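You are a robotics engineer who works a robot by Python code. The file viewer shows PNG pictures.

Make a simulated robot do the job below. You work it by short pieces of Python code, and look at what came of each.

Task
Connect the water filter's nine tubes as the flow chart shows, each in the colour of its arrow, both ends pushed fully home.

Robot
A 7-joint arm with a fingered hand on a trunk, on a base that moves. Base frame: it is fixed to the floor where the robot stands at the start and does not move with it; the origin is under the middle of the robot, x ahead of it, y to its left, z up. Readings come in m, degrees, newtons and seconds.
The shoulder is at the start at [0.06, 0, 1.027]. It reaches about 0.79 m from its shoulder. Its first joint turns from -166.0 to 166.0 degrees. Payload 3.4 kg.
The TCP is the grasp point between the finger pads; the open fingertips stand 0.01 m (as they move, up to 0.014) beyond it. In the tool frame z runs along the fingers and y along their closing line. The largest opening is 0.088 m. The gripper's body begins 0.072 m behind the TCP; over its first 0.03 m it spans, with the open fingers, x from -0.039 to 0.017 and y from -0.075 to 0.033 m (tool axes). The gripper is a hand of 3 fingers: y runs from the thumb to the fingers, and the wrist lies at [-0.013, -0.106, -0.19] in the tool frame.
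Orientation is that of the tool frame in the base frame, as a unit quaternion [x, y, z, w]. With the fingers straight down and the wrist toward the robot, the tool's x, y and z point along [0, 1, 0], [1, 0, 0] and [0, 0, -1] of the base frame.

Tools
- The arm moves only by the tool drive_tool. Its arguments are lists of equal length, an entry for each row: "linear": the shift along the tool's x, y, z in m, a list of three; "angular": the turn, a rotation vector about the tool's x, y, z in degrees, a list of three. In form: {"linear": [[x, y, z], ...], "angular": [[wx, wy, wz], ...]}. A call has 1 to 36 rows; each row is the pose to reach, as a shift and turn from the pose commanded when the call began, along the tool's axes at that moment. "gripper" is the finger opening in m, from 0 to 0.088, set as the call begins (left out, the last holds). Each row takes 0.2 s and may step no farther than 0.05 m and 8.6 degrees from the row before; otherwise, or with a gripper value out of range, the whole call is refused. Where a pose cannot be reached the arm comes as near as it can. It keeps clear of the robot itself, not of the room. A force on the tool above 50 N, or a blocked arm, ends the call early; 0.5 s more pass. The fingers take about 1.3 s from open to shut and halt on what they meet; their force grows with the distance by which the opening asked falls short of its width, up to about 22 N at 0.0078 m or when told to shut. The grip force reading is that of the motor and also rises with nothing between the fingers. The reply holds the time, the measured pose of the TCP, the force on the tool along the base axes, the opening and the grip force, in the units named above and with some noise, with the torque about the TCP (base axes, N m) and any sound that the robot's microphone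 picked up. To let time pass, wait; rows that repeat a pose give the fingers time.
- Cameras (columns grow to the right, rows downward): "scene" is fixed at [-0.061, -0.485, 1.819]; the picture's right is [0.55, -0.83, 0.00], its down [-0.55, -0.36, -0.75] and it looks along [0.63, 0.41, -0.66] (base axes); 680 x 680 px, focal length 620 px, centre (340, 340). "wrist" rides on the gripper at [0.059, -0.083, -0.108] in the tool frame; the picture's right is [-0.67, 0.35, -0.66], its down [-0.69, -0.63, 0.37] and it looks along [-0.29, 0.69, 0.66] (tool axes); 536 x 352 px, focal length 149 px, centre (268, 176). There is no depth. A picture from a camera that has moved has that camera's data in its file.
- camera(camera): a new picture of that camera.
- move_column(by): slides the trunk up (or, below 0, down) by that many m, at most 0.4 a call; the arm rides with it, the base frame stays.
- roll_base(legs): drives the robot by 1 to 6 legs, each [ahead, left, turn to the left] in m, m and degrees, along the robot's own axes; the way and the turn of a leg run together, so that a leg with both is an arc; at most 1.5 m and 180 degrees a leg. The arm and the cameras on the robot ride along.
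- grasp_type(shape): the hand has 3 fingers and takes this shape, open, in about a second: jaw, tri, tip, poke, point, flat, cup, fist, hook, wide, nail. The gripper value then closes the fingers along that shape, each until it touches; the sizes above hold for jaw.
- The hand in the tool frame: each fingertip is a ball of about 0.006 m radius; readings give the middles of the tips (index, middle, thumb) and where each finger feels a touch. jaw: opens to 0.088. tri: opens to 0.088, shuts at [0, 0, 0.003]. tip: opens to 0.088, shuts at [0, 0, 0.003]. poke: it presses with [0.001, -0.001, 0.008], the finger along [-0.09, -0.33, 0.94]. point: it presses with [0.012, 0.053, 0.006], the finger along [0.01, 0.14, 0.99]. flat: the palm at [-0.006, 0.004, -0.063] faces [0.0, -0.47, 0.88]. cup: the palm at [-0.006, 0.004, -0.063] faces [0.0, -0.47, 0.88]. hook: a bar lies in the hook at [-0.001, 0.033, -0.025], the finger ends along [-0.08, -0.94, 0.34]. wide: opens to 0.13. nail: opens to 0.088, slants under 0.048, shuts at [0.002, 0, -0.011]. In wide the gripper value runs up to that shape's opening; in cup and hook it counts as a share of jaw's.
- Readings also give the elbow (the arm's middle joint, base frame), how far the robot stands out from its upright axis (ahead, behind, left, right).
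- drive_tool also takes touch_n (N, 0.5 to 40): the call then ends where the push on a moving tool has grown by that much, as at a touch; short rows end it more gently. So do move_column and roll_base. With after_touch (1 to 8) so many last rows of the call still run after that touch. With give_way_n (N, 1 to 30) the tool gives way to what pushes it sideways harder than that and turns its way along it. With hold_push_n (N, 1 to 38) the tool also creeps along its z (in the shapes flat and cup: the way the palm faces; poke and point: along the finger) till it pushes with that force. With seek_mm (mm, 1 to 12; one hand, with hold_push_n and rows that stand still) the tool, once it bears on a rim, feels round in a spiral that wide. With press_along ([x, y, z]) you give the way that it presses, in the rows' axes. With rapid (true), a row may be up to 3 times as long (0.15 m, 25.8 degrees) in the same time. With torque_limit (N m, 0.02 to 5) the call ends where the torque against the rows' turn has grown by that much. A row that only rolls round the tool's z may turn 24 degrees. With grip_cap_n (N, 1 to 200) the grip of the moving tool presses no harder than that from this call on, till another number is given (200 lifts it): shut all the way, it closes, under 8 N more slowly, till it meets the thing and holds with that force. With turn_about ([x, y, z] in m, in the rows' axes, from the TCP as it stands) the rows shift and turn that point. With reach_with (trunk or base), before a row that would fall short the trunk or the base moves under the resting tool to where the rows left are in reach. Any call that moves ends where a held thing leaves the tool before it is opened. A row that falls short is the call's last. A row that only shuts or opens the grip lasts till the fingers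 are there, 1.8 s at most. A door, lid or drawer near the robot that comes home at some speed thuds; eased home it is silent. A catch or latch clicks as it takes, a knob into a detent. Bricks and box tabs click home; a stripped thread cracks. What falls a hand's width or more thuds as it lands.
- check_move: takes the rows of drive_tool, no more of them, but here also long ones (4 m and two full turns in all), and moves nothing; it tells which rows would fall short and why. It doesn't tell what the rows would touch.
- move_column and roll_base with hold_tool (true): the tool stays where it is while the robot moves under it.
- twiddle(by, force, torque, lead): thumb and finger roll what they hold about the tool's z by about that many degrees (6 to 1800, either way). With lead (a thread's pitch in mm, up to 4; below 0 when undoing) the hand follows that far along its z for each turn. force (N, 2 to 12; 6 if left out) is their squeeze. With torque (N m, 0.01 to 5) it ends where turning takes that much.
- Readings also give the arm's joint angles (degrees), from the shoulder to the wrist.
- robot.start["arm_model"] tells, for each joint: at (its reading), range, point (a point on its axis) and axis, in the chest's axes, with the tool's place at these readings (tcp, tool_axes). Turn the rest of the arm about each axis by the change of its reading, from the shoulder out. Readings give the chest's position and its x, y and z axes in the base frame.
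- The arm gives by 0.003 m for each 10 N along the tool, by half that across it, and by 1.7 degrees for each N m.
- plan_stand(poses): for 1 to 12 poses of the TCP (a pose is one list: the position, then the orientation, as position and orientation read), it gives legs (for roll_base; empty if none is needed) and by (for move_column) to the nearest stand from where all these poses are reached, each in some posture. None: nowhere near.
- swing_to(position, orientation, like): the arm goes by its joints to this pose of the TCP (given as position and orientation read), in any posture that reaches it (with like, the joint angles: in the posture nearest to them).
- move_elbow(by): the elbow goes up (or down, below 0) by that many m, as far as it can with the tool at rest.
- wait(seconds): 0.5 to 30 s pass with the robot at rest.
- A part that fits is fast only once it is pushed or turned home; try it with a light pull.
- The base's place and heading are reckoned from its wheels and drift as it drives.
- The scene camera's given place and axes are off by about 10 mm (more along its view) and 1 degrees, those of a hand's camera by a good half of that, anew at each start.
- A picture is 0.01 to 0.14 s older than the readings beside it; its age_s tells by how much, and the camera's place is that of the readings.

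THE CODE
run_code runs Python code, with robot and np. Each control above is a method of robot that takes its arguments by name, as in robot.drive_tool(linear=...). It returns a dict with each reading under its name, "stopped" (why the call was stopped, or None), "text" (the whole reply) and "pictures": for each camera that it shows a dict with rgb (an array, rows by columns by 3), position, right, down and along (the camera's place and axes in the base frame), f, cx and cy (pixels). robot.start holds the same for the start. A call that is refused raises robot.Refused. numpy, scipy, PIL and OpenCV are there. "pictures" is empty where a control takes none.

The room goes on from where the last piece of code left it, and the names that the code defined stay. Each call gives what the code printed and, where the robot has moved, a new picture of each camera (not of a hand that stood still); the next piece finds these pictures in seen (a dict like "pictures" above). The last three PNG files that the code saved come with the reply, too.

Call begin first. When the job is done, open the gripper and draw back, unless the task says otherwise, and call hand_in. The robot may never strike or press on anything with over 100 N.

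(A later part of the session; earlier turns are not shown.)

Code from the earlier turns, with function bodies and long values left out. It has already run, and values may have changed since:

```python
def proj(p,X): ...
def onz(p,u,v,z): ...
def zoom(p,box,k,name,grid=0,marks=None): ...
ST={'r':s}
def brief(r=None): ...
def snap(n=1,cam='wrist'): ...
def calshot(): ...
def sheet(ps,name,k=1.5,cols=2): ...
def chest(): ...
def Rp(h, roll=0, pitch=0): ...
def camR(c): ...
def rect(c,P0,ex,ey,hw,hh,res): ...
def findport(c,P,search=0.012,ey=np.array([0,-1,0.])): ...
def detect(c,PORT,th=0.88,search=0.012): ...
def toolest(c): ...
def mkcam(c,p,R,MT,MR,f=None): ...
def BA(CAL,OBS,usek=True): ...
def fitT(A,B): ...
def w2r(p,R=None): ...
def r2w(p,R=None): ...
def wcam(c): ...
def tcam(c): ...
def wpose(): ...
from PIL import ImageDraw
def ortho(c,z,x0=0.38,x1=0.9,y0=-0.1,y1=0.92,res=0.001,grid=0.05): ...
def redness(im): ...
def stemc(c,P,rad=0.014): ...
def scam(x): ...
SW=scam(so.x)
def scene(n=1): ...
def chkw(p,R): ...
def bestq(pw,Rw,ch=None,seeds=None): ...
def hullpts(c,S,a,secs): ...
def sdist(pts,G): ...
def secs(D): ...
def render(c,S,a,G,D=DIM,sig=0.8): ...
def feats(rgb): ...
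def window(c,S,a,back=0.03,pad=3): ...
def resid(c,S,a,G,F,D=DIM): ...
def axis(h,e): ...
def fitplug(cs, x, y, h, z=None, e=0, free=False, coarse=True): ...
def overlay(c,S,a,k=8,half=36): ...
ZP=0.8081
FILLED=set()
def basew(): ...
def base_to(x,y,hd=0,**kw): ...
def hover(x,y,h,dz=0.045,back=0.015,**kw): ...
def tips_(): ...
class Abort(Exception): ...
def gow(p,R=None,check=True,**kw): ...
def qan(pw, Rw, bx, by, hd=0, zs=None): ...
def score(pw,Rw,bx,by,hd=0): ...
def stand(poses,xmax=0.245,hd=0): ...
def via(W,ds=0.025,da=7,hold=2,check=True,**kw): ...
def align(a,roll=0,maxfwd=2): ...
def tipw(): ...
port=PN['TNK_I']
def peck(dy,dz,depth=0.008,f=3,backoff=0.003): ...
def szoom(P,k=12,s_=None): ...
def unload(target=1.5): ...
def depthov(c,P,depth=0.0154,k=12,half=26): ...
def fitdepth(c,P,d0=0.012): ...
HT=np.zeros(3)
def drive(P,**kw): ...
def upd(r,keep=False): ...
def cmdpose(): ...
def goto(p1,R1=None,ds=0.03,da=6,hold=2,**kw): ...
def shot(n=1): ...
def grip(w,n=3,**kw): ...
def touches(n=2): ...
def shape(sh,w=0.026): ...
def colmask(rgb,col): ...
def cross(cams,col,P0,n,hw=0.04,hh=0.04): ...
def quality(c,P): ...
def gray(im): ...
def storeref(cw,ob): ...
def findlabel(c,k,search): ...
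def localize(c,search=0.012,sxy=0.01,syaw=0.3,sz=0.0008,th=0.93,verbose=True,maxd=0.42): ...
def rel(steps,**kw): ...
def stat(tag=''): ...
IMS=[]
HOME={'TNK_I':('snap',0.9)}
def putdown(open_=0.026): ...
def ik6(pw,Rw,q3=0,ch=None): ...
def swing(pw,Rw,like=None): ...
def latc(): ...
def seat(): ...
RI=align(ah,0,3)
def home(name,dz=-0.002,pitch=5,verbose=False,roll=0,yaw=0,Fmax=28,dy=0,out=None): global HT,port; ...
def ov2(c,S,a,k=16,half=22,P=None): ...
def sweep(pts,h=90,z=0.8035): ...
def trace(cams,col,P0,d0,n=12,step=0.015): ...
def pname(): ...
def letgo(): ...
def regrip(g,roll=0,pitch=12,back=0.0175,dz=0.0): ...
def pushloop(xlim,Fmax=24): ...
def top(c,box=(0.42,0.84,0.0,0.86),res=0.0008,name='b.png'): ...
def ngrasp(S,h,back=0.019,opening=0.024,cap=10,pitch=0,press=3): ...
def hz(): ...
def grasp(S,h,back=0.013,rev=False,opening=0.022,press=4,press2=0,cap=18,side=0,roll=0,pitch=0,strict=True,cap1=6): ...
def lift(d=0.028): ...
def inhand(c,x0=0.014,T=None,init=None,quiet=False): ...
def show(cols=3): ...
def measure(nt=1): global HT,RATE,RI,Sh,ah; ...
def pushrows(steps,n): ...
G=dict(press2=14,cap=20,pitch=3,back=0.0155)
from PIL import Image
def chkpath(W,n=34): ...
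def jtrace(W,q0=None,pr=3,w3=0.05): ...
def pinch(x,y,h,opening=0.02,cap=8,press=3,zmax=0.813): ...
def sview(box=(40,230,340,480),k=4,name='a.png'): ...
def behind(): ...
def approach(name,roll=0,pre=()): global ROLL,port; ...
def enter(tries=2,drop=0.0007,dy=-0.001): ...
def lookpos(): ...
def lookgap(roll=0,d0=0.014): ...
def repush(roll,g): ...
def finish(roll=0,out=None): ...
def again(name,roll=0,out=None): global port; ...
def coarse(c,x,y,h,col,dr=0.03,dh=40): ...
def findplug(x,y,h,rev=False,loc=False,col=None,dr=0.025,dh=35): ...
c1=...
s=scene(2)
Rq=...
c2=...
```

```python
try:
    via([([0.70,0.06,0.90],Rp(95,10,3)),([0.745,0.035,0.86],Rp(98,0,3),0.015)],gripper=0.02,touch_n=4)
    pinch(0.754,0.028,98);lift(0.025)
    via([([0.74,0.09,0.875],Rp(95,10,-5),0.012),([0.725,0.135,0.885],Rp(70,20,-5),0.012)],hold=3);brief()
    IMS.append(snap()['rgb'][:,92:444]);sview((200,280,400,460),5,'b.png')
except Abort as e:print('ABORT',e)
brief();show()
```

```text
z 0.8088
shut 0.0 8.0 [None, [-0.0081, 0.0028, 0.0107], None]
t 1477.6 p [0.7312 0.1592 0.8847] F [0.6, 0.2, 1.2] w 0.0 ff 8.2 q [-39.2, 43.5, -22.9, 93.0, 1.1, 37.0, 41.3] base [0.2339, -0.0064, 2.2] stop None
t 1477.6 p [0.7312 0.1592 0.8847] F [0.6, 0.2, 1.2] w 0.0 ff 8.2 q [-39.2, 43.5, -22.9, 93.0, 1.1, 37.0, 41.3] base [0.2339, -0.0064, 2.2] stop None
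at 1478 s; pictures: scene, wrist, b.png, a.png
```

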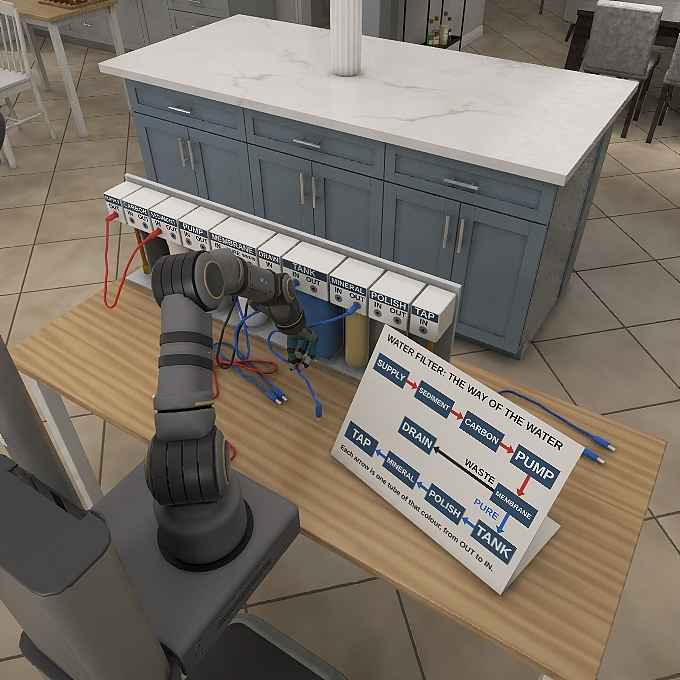

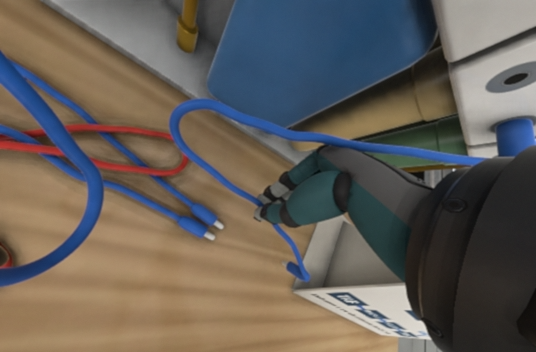

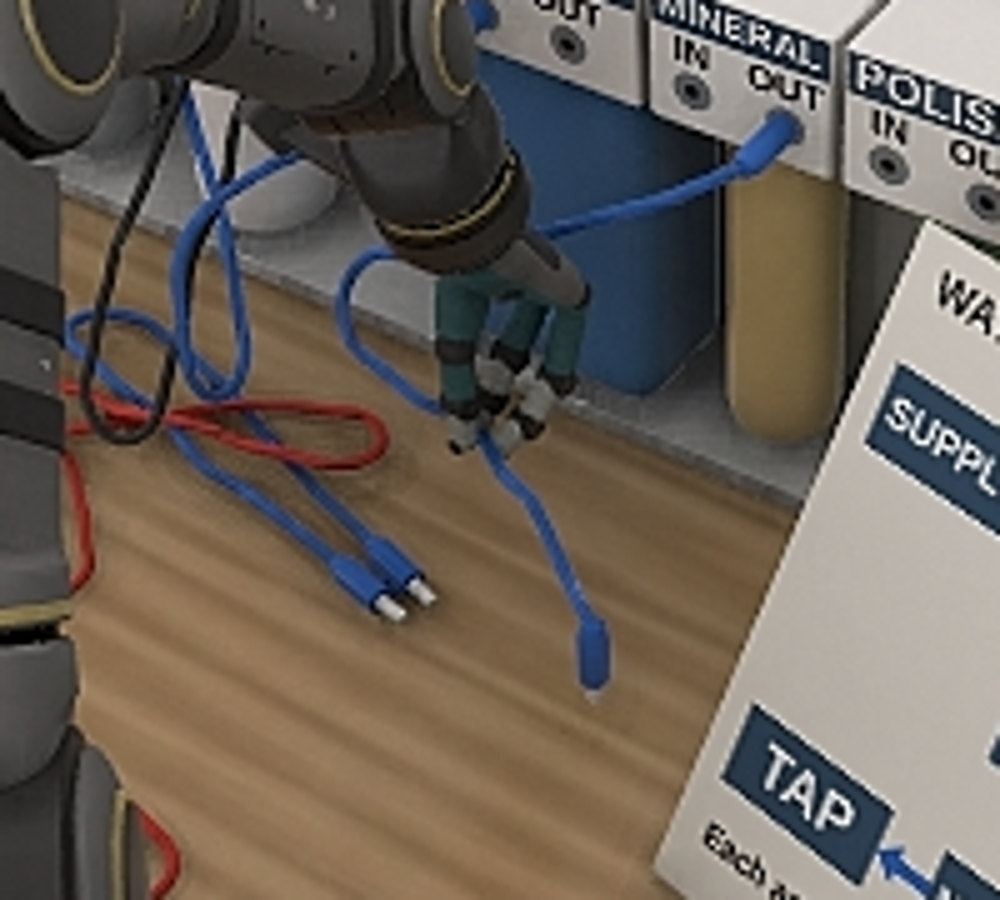

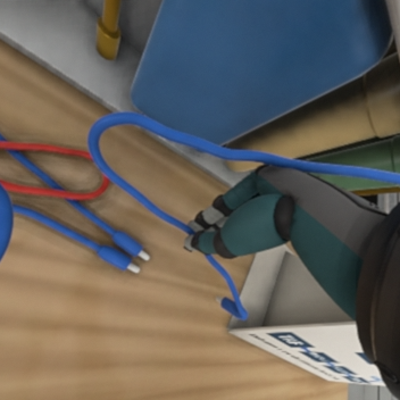

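```python
try:
    via([([0.705,0.13,0.895],Rp(30,22,-5),0.012),([0.70,0.115,0.892],Rp(0,22,-3),0.012)],hold=4)
    IMS.append(np.array(zoom(scene(),(220,300,400,480),3,None)))
    via([([0.702,0.108,0.872],Rp(0,22,0),0.008),([0.712,0.075,0.835],Rp(0,20,0),0.008),([0.714,0.062,0.82],Rp(0,15,0),0.008)],touch_n=4)
    IMS.append(np.array(zoom(scene(),(220,300,400,480),3,None)))
except Abort as e:print('ABORT',e)
brief();show()
```

```text
t 1485.3 p [0.7252 0.0865 0.8209] F [-0.1, 0.4, -0.9] w 0.0 ff 7.8 q [-45.5, 58.4, -37.4, 92.4, 15.2, 45.1, 99.3] base [0.2339, -0.0064, 2.2] stop None
at 1485 s; pictures: scene, wrist, a.png
```

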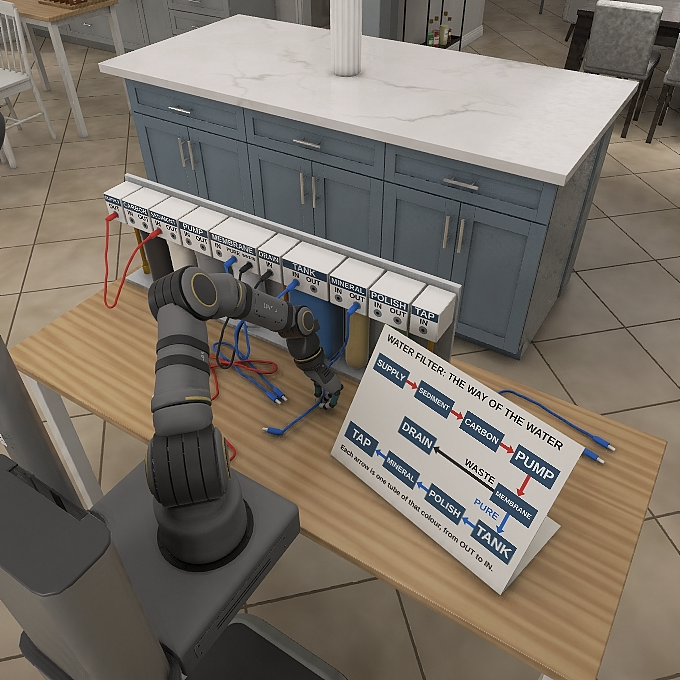

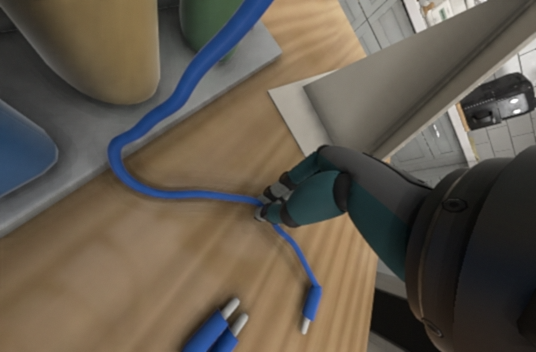

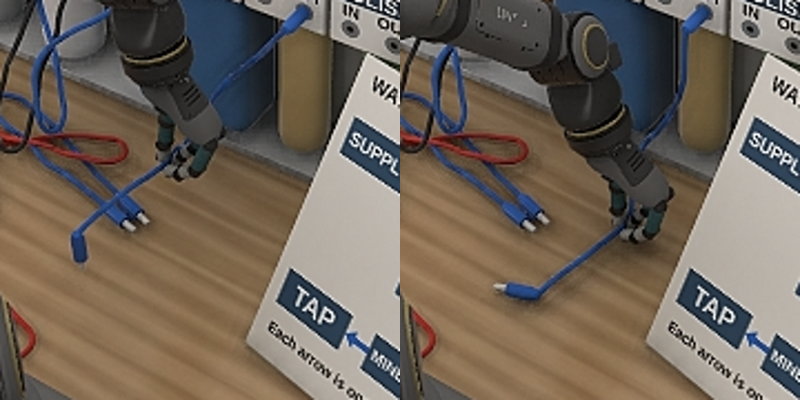

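```python
def pick(S,h,col,side=0,tries=3,zmax=3.7,pmax=5.5,**kw):
    for k in range(tries):
        g=dict(G);g.update(kw)
        if k:g['press2']=14+3*k
        grasp(S,h,side=side,**g);lift()
        T=touches(1);S_,a_,im=inhand(snap(),T=T);v=ST['ih']
        if T is not None and v[2]<zmax and abs(v[4])<pmax and abs(v[3])<6 and v[0]>10:return
        IMS.append(im);putdown();p=wpose()[0]+axis(h,0)*0.0155
        if k<tries-1:S,h=findplug(p[0],p[1],h,col=col)
    raise Abort('no good grip')
try:
    grip(0.045,3)
    via([([0.71,0.065,0.86],Rp(0,15,0),0.012),([0.66,0.08,0.92],Rp(20,20,0))]);shape('tri',0.025)
    via([([0.63,0.09,0.91],Rp(90,15,0))]);brief()
    base_to(0.205,-0.02)
    S,h=findplug(0.595,0.125,110,col='b',loc=True);brief()
    print(chkpath([(S-axis(h,0)*0.0155,Rp(h,0,3)),(S-axis(h,0)*0.0155+[0,0,0.03],Rp(h,0,3)),([0.665,0.06,0.95],Rp(45,12,10)),([0.725,0.0,1.028],Rp(0,0,10)),([0.787,0.0,1.022],Rp(0,0,0)),([0.81,-0.1065,1.022],Rp(0,0,0))])[:200])
except Abort as e:print('ABORT',e)
show()
```

```text
t 1494.7 p [0.6397 0.1097 0.9132] F [-0.9, 0.3, -0.4] w 0.0237 ff 0.1 q [-36.1, 16.6, -20.3, 129.8, -4.5, 13.8, 21.7] base [0.2339, -0.0064, 2.2] stop None
base [ 0.207 -0.018 -0.016] None
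loc ports [12, 13] labels [13] d [ 2.2 -1.6 -1.4 -0.3] rms 0.95 yaw 2.12
coarse 0.00 [0.595  0.125  0.8081] 145
ABORT plug not seen
at 1498 s; pictures: scene, wrist
```

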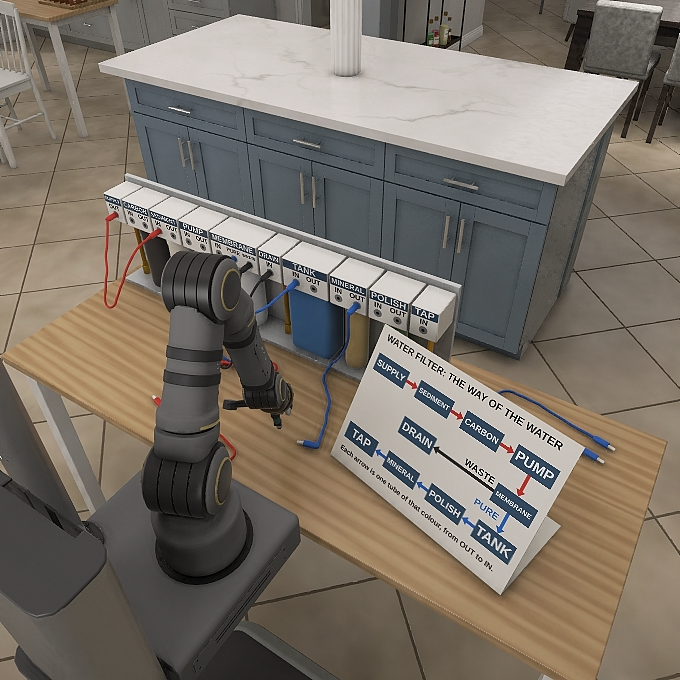

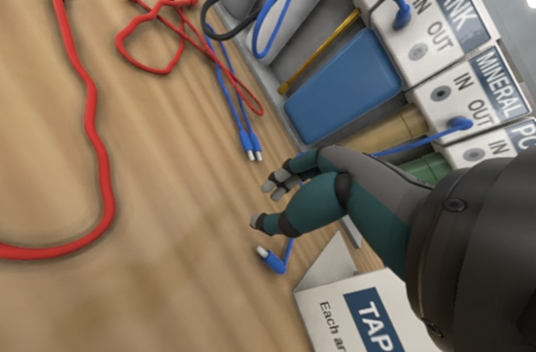

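```python
try:
    c=wcam(shot(2));u=onz(c,263,253,ZP);print(u)
    sc,P,h=coarse(c,u[0],u[1],100,'b',0.02,35);print(sc,P,h)
    gow(P+[0,0,0.04]-axis(h,0)*0.018,Rp(h),touch_n=3)
    c=wcam(shot(2));sc,P,h=coarse(c,P[0],P[1],h,'b',0.015,20);S,h,e,rm=fitplug([c],P[0],P[1],h);print(S,h,rm);IMS.append(overlay(c,S,axis(h,e)));brief()
    print(chkpath([(S-axis(h,0)*0.0155,Rp(h,0,3)),(S-axis(h,0)*0.0155+[0,0,0.03],Rp(h,0,3)),([0.65,0.06,0.94],Rp(50,12,10)),([0.725,0.0,1.028],Rp(0,0,10)),([0.787,0.0,1.022],Rp(0,0,0)),([0.81,-0.1065,1.022],Rp(0,0,0))])[:200])
except Abort as e:print('ABORT',e)
show()
```

```text
[0.6011 0.0419 0.8081]
1.4639409923553466 [0.6041 0.0344 0.8081] 105
[0.6013 0.038  0.8081] 107.36816176188074 1.1499670692605848
t 1502.4 p [0.6221 0.0354 0.8476] F [0.4, 0.2, 0.0] w 0.0237 ff 0.1 q [-9.4, 27.2, -9.6, 141.4, -27.1, -27.5, 15.8] base [0.2215, -0.0165, 2.4] stop None
every row is in reach
fingertips at the last pose, as now bent (base frame): [[0.837, -0.1, 1.022], [0.822, -0.101, 1.022], [0.829, -0.062, 1.021]]
at 1502 s; pictures: scene, wrist, a.png
```

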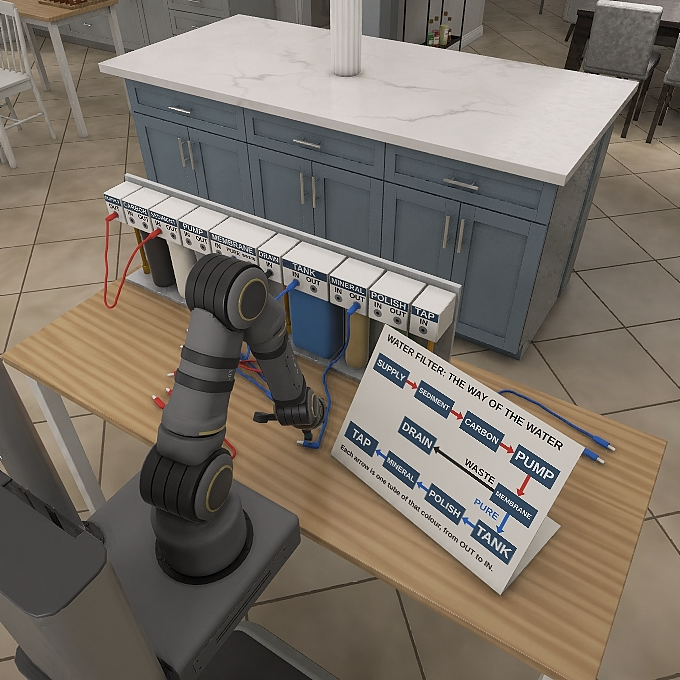

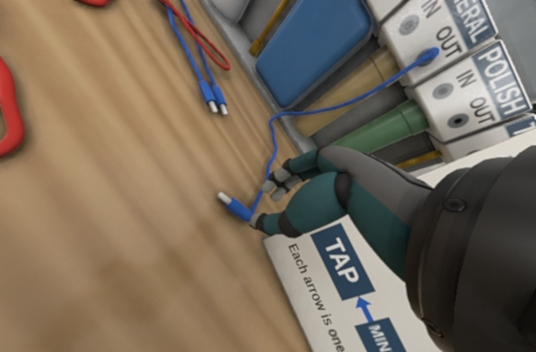

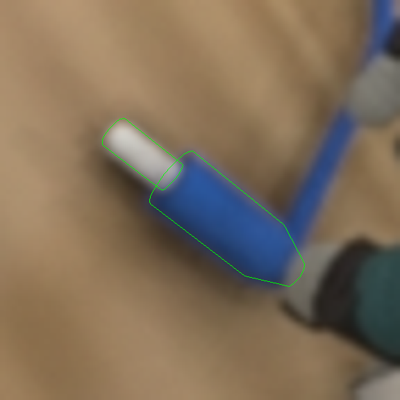

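```python
def pick(S,h,col,side=0,tries=3,zmax=3.7,pmax=5.5,bmin=8,**kw):
    for k in range(tries):
        g=dict(G);g.update(kw)
        if k:g['press2']=14+3*k
        grasp(S,h,side=side,**g);lift()
        T=touches(1);S_,a_,im=inhand(snap(),x0=g['back'],T=T);v=ST['ih']
        if T is not None and v[2]<zmax and abs(v[4])<pmax and abs(v[3])<6 and v[0]>bmin:return
        IMS.append(im);putdown();p=wpose()[0]+axis(h,0)*g['back']
        if k<tries-1:S,h=findplug(p[0],p[1],h,col=col)
    raise Abort('no good grip')
try:
    pick(S,h,'b',side=-0.002,tries=1,back=0.0115)
    approach('TAP',0,pre=[([0.61,0.055,0.87],Rp(90,5,10)),([0.655,0.06,0.95],Rp(45,12,10))])
    if ST['ih'][2]>4 or abs(ST['ih'][4])>7:raise Abort('grip creeping')
    enter();finish(0)
except Abort as e:print('ABORT',e)
brief();show()
```

```text
dz 3.2 -> 2.2 Fz 12 shut 0.0084 19.9 [[8.6, 7.6, 2.3], [-8.5, 7.7, 5.5], [0.0, -9.2, 3.1]]
t 1511.0 inhand: back 12.2 y 0.1 z 2.0 yaw -0.1 pitch 3.6 score 0.12 tip [27.6  0.1  3.7]
loc ports [15, 16, 17] labels [16, 17] d [0.4 2.5 1.2 0.1] rms 0.58 yaw 2.25
t 1514.9 inhand: back 12.0 y 0.4 z 2.7 yaw -3.6 pitch 0.6 score 0.07 tip [27.4 -1.3  3. ]
t 1516.4 inhand: back 11.7 y -0.1 z 2.0 yaw -0.8 pitch 4.4 score 0.08 tip [27.  -0.5  4.1]
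rate 0.0
slid d [-5.2 -2.1 -2.1] F [-0.2, -0.3, 0.1] w 0.0072  
t 1520.8 try d [ 0.7 -1.3 -1.8] F [-3.5, -0.1, -0.3] w 0.0066 stop 
  on d [ 0.4  0.5 -0.7] F [-3.4, -1.1, -0.9] w 0.0066  
  on d [-0.3  1.1 -0.2] F [-4.2, -1.3, -0.6] w 0.0066  
  on d [0.3 1.3 1.3] F [-2.9, 0.8, -1.0] w 0.0069  
  on d [0.  1.2 1.1] F [-2.8, 0.2, -1.1] w 0.0069  
t 1527.8 inhand: back 10.9 y 0.2 z 2.4 yaw -0.8 pitch 4.5 score 0.07 tip [26.2 -0.1  4.5]
rate 0.0
slid d [-7.9 -1.5 -1.1] F [-0.6, -0.5, 0.8] w 0.0066  
t 1532.5 try d [ 0.6 -2.3 -1.1] F [-2.0, -0.4, -1.0] w 0.0069 stop 
  on d [ 0.5 -0.5 -2.1] F [-3.7, -1.4, -0.8] w 0.0069  
  on d [ 0.  -0.3 -0.2] F [-4.9, -0.7, -1.0] w 0.0069  
  on d [-1.2 -0.3  0.5] F [-4.8, 0.3, -0.9] w 0.0066  
  on d [-0.1  0.7  2.7] F [-4.1, -0.4, -2.3] w 0.0066  
ABORT hole not found
t 1536.6 p [ 0.8176 -0.0778  1.0288] F [-4.1, -0.4, -2.3] w 0.0066 ff 20.1 q [-35.3, 60.1, -65.3, 65.4, 17.0, 68.9, 80.3] base [0.2215, -0.0164, 2.4] stop None
at 1537 s; pictures: scene, wrist, a.png
```

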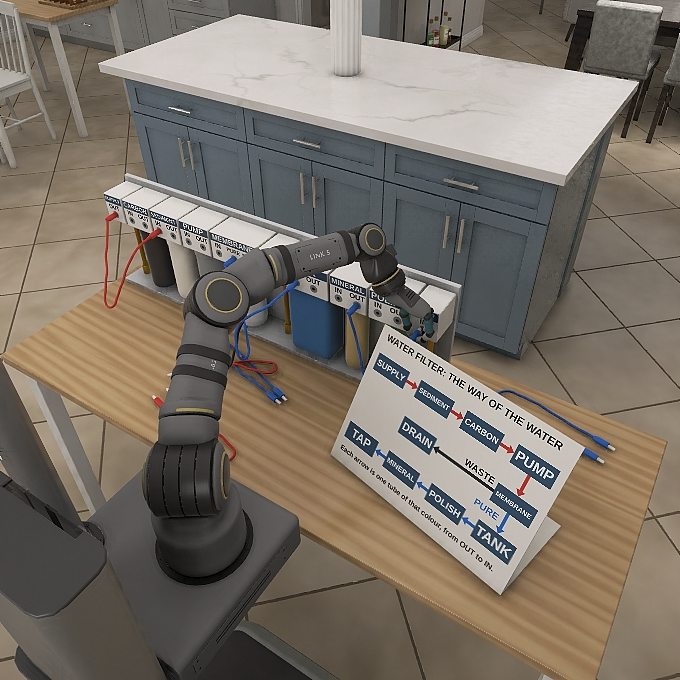

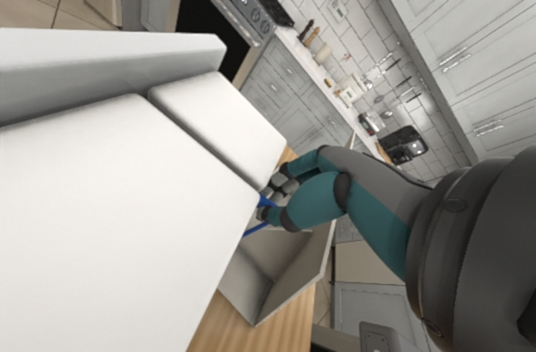

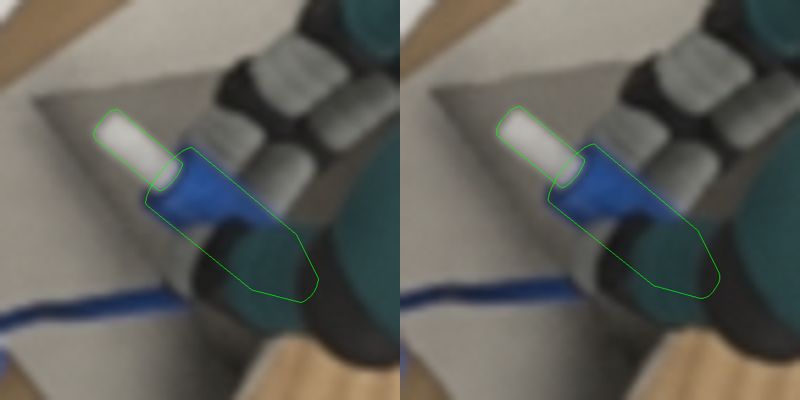

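```python
s1=scene(3);u=proj(SW,port);print(u)
def crop(c,u,hw=14,k=20):
    x0,y0=int(u[0])-hw,int(u[1])-hw
    im=Image.fromarray(c['rgb'][y0:y0+2*hw,x0:x0+2*hw]).resize((2*hw*k,2*hw*k),Image.BICUBIC);d=ImageDraw.Draw(im);X=(u[0]-x0)*k;Y=(u[1]-y0)*k;d.ellipse([X-4,Y-4,X+4,Y+4],outline=(0,255,0));return np.array(im)
rel([[-0.003,0,0],[-0.006,0,0],[-0.008,0,0],[-0.008,0,0]]);stat()
s2=scene(3)
sheet([crop(s1,u),crop(s2,u),crop(s,u)],'a.png',1,3)
Image.fromarray(hz()).save('b.png');print(ST['r'].get('touch'))
```

```text
[422.1344 329.6742]
 d [-7.5  0.4  4. ] F [-0.3, 0.6, -0.7] w 0.0065  
[[0.0073, 0.0074, 0.0027], [-0.0073, 0.0065, 0.0034], [-0.0002, -0.0076, 0.0019]]
at 1538 s; pictures: scene, wrist, a.png, b.png
```

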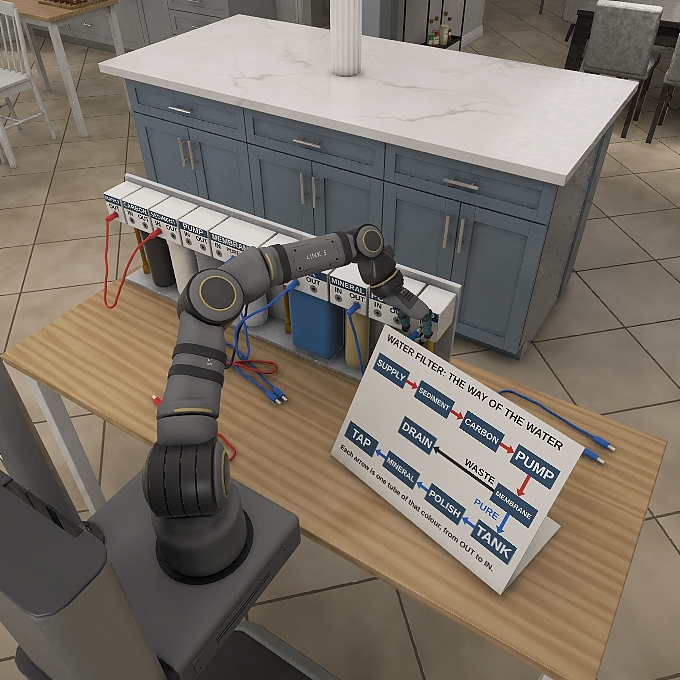

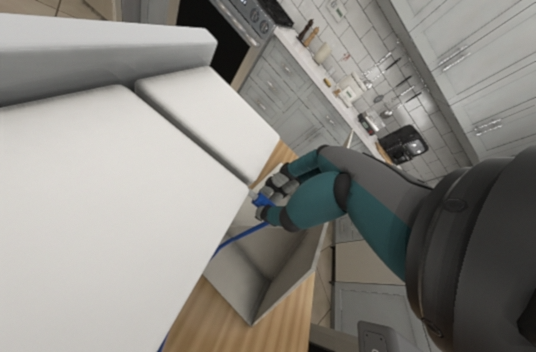

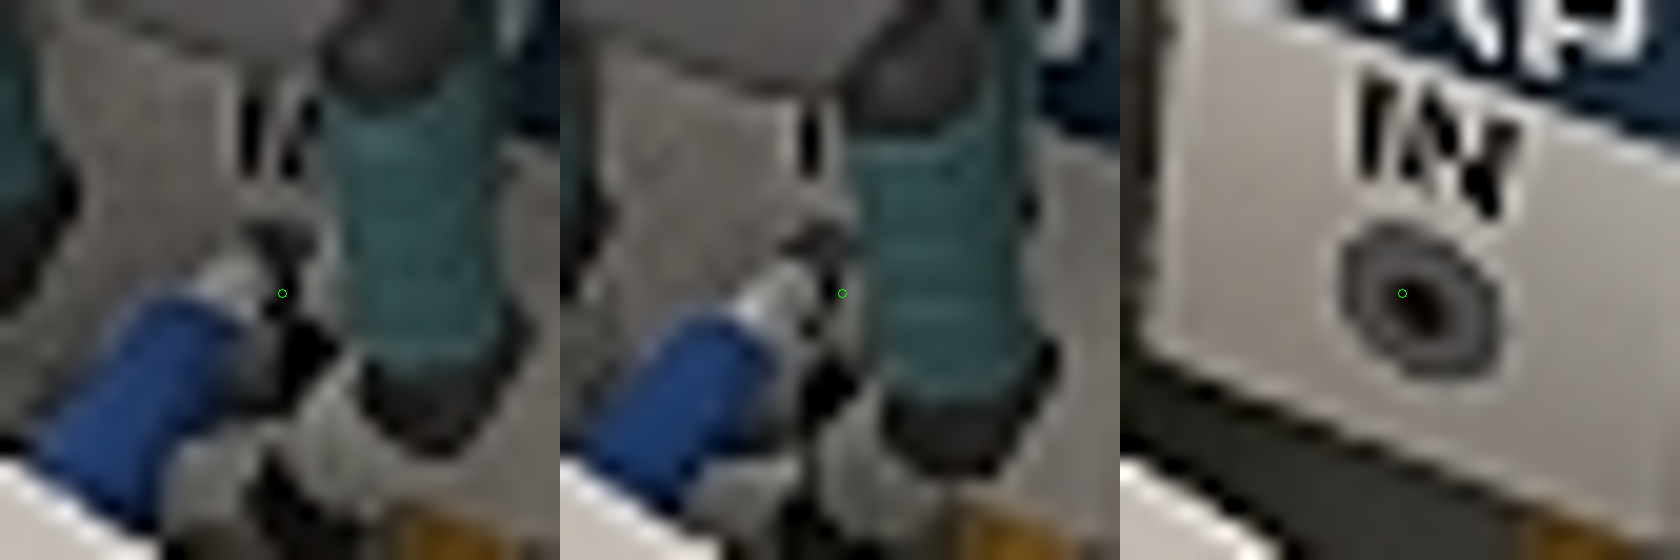

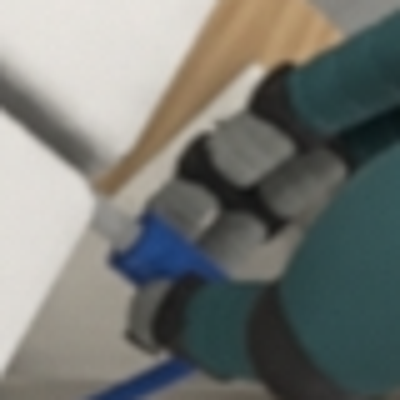

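```python
def tryat(dy,dz,n=3):
    A=port+[0,dy,dz]-RI@HT
    via([(A+[-0.006,0,0],RI,0.004)],check=False,hold=2);stat('pre')
    drive([w2r(A+[x,0,0],RI) for x in (-0.004,-0.002,0,0.002,0.004,0.006,0.009)],touch_n=4);d=stat('t %.1f try'%ST['r']['time'])
    for j in range(n):
        if d[0]>4.5 or d[0]<2.2:break
        f=np.array(ST['r'].get('mean force') or ST['r']['wrist_force']);lat=np.clip(f[1:]*0.0005,-0.001,0.001)
        pushrows([[0,*lat/2],[0,*lat],[0,*lat],[0,*lat]],6);d=stat('  on')
    return d
try:
    d=tryat(-0.004,-0.0005)
    IMS.append(crop(scene(2),u))
except Abort as e:print('ABORT',e)
show()
```

```text
pre d [-6.7 -4.3 -0.9] F [-0.5, -0.8, -0.3] w 0.0065  
t 1541.3 try d [ 5.9 -3.6 -1.1] F [2.1, -0.8, -0.3] w 0.0065 stop
at 1541 s; pictures: scene, wrist, a.png
```

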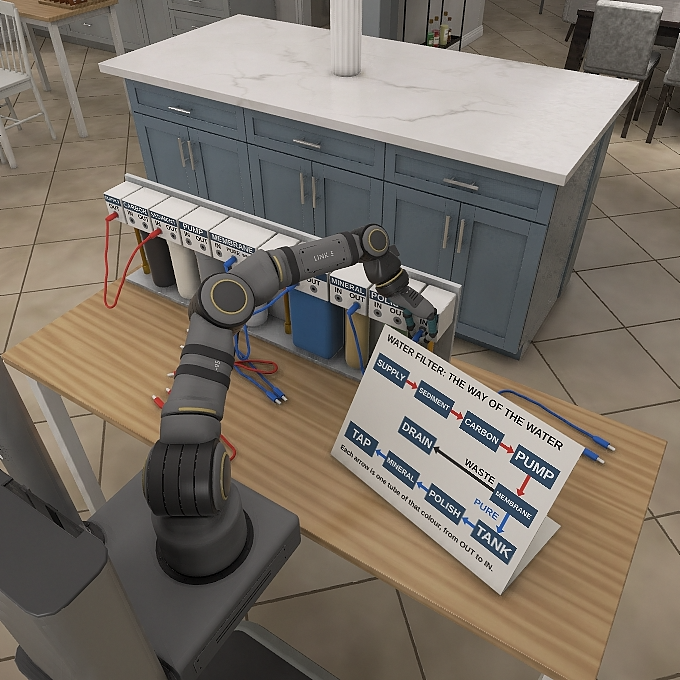

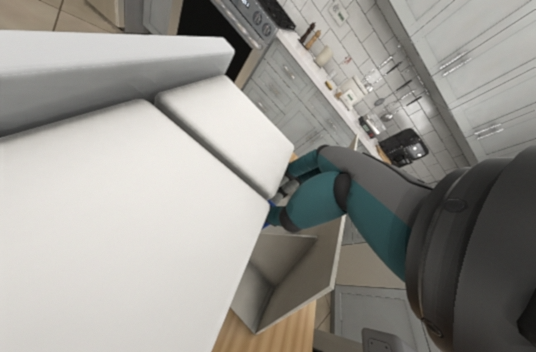

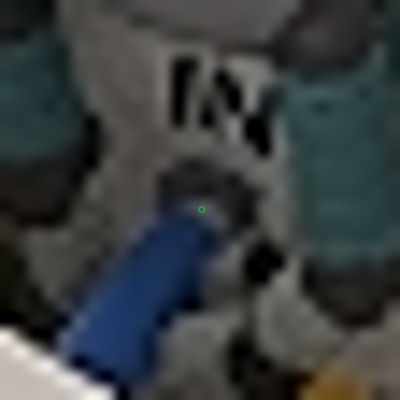

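```python
OFF=np.zeros(3)
def regrip(g,roll=0,pitch=12,back=0.0175,dz=0.0):
    R=Rp(0,roll,pitch);P=port+[-g-back,0,dz]+OFF
    via([(P,R,0.004)],da=4,check=False);grip(0.0,2,grip_cap_n=25)
    r=ST['r'];print('regrip',r['width'],r['wrist_force'],np.round(np.array([t or [0,0,0] for t in r.get('touch') or [None]*3])*1000,1).tolist())
    if r['width']<0.004:grip(0.026,3);raise Abort('no plug')
def finish(roll=0,out=None):
    n=pname();FILLED.add(n)
    d=tipw()-port;OFF[:]=[0,np.clip(d[1],-0.005,0.005)*0.85,np.clip(d[2],-0.002,0.002)*0.3]
    heard=pushloop(-0.0185,10);letgo()
    regrip(0.001 if heard else 0.005,roll);heard=pushloop(-0.0115,19) or heard;letgo()
    g=lookgap(roll)
    if not heard and g<0.009:
        heard=repush(roll,g);g=lookgap(roll)
    HOME[n]=(heard,round(float(g)*1000,1));print(n,HOME[n])
    gow(out or ([0.765,port[1],1.12] if port[1]<0.02 else [0.72,port[1],1.09]),Rp(0,roll,15))
try:finish(0)
except Abort as e:print('ABORT',e)
brief();show()
```

```text
-19:[-4, -2, 0] -19:[-8, -1, 0] -17:[-14, -2, 0]
regrip 0.0089 [-0.6, -0.1, 0.7] [[9.0, 6.9, 3.2], [-7.5, 7.0, 1.5], [0.1, -6.0, 2.7]]
-21:[-7, -1, 1] -21:[-13, -1, 1] -18:[-18, 0, 0] -18:[-17, 1, 0] -15:[-19, 0, 1] -13:[-20, 1, 0]
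gap mm 5.8  (dy -2.8 dz 0.0)
regrip 0.0069 [-0.8, -0.5, -0.2] [[8.1, 7.3, 4.6], [-5.8, 6.6, 1.4], [0.7, -7.0, 2.7]]
-22:[-6, -2, -1] -20:[-10, 0, -1] -19:[-14, 0, 0] -15:[-11, 0, -1]snap -16:[-16, -1, 0]
gap mm 0.4  (dy -2.4 dz 0.0)
TAP ('snap', 0.4)
t 1575.2 p [ 0.7839 -0.0815  1.122 ] F [0.4, -0.4, 0.2] w 0.0257 ff 0.1 q [-50.2, 43.7, -75.1, 81.6, 9.7, 61.3, 81.2] base [0.2215, -0.0165, 2.4] stop None
at 1575 s; pictures: scene, wrist, a.png
```

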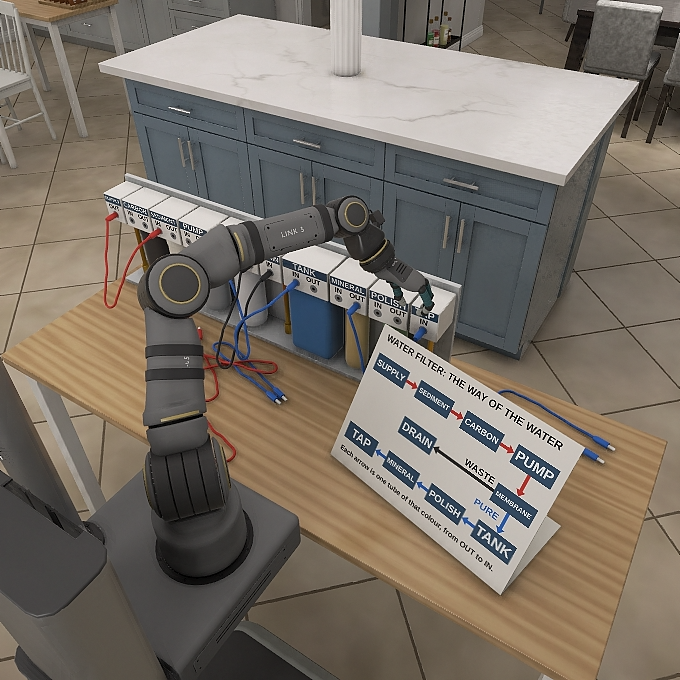

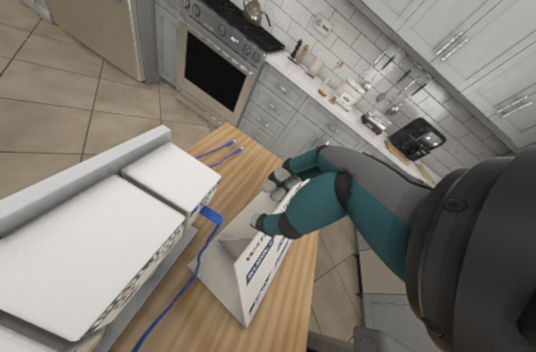

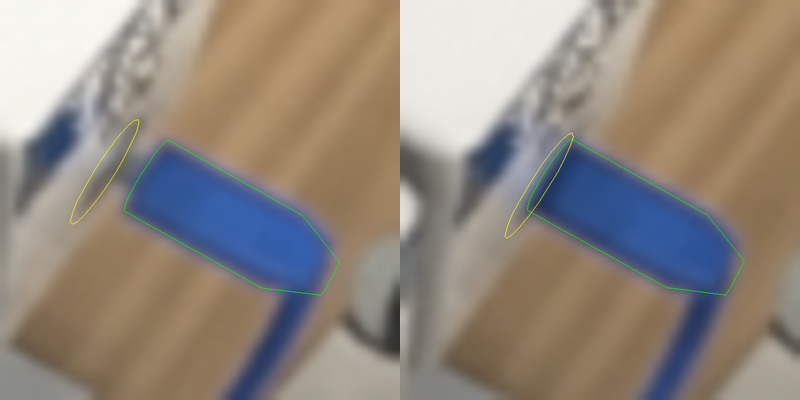

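```python
try:
    via([([0.70,-0.05,1.18],Rp(0,10,10)),([0.52,-0.05,1.2],Rp(0,20,0))])
    base_to(0.08,-0.05)
    swing(np.array([0.42,-0.25,1.25]),Rp(-20,10,0));brief()
    c=wcam(shot(2));Image.fromarray(ortho(c,0.0,-0.4,1.6,-1.9,0.1,0.002,0.2)).save('b.png')
    s=scene(2);top(s,(0.42,1.05,-0.65,0.0),0.0007,'a.png');print(ST['r']['stands out'])
except Abort as e:print('ABORT',e)
```

```text
base [ 0.081 -0.051  0.054] None
t 1583.8 p [ 0.4442 -0.2372  1.2505] F [-0.3, 0.3, 0.8] w 0.0256 ff 0.1 q [15.2, -3.3, -8.0, 85.1, -27.4, 95.9, 83.2] base [0.0985, -0.0511, 2.2] stop None
[0.444, 0.262, 0.252, 0.253]
at 1584 s; pictures: scene, wrist, b.png, a.png
```

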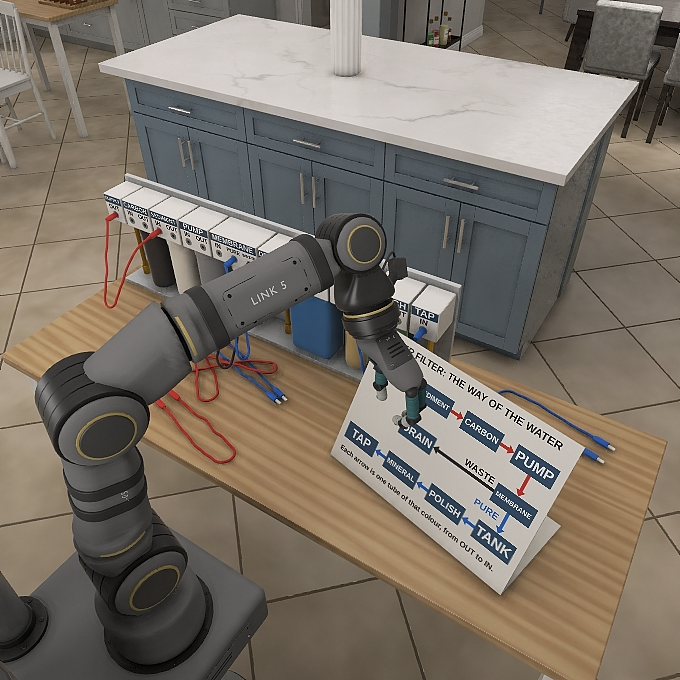

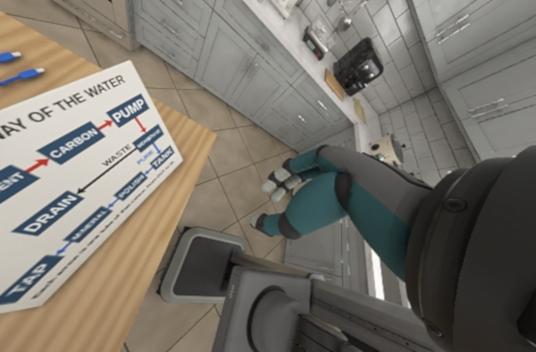

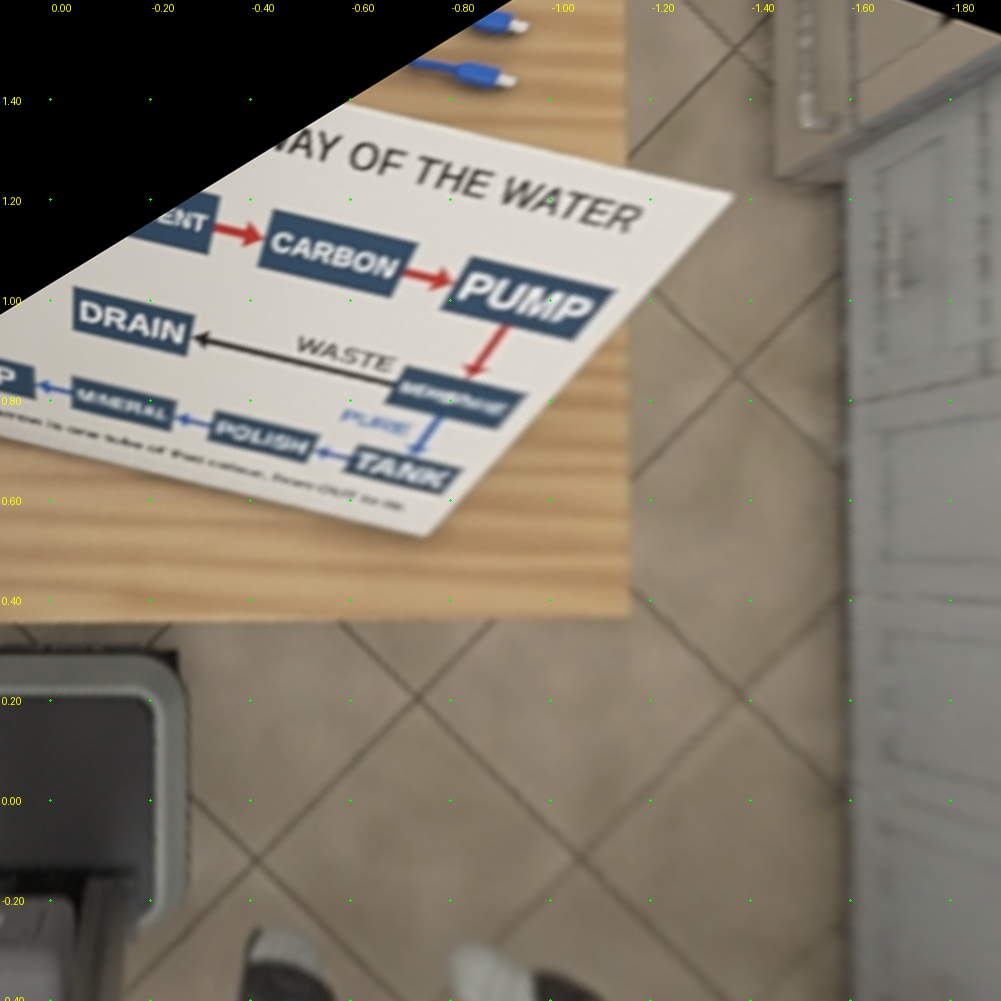

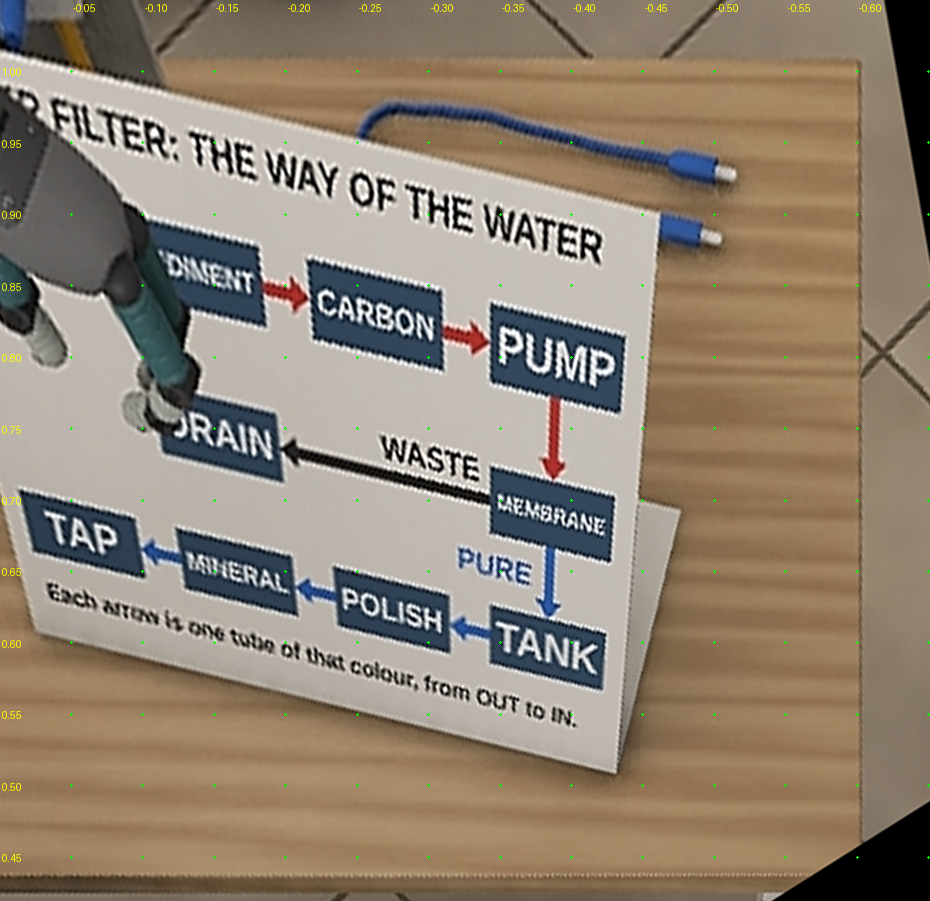

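```python
try:
    base_to(0.08,-0.91)
    swing(np.array([0.33,-0.62,1.22]),Rp(150,10,0));brief()
    base_to(0.78,-0.91)
    p=wpose()[0];print(p)
    swing(np.array([0.92,-0.42,0.98]),Rp(170,10,0));brief()
    c=wcam(shot(2));top(c,(0.65,1.05,-0.65,-0.1),0.0006,'b.png')
except Abort as e:print('ABORT',e)
```

```text
base [ 0.084 -0.908  0.154] None
t 1592.2 p [ 0.3709 -0.6098  1.2218] F [0.3, -0.6, 0.3] w 0.0256 ff 0.0 q [-49.5, -14.6, 2.7, 101.7, 4.3, 66.2, -8.1] base [0.1349, -0.9076, 2.4] stop None
base [ 0.789 -0.916 -0.346] None
[ 1.0418 -0.6279  1.2203]
t 1598.1 p [ 0.9504 -0.3882  0.9814] F [0.2, -0.6, -1.0] w 0.0256 ff 0.0 q [-79.1, 27.7, 1.9, 96.1, -2.1, 29.4, 1.8] base [0.8395, -0.8881, 1.9] stop None
at 1599 s; pictures: scene, wrist, b.png
```

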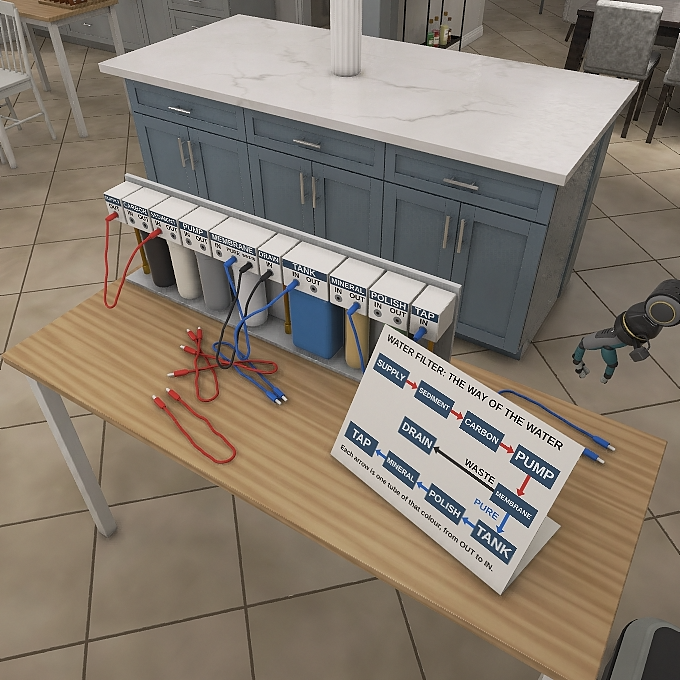

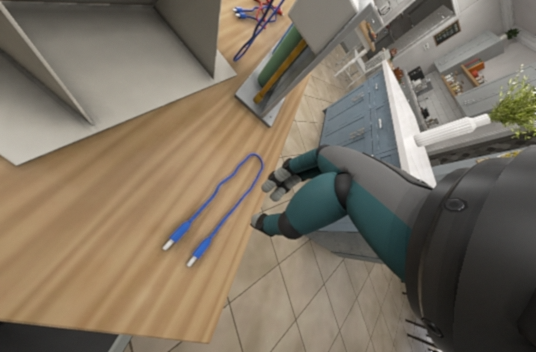

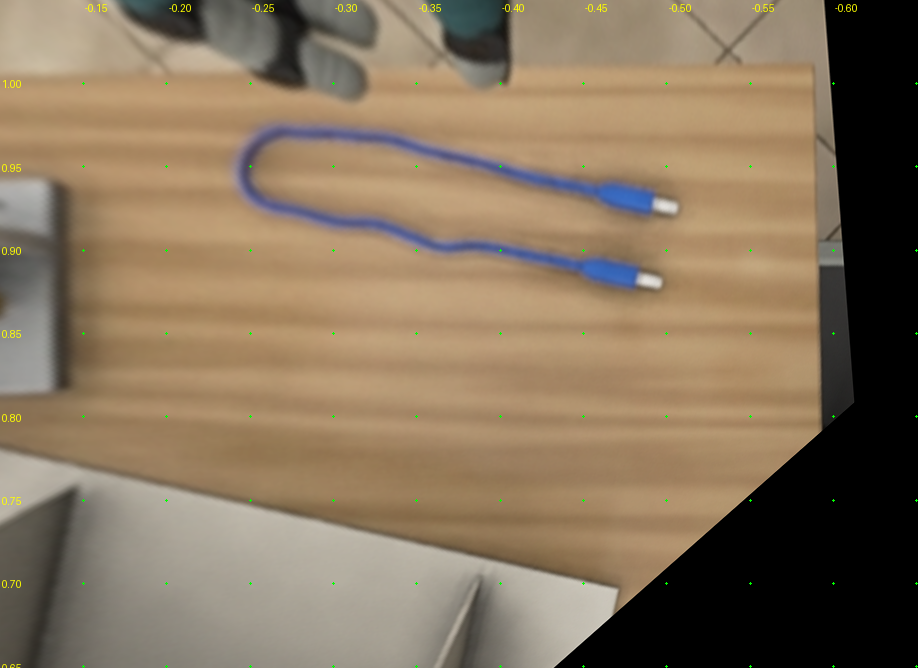

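```python
try:
    base_to(0.83,-0.872)
    gow([0.965,-0.255,0.86],Rp(172,0,3));shape('jaw',0.02);brief()
    c=wcam(shot(2));Image.fromarray(ortho(c,0.804,0.88,1.02,-0.34,-0.19,0.0002,0.01)).save('b.png')
    print(chkw([0.947,-0.245,0.805],Rp(172,0,3)))
except Abort as e:print('ABORT',e)
```

```text
base [ 0.832 -0.872 -0.246] None
t 1604.8 p [ 0.9892 -0.2209  0.8615] F [0.7, -0.5, -0.1] w 0.0205 ff 0.0 q [-78.4, 61.9, 5.1, 65.1, -1.7, 16.3, -0.4] base [0.8815, -0.8428, 2.0] stop None
every row is in reach
fingertips at the last pose, as now bent (base frame): [[0.968, -0.195, 0.804], [0.982, -0.196, 0.803], [0.97, -0.228, 0.804]]
at 1605 s; pictures: scene, wrist, b.png
```

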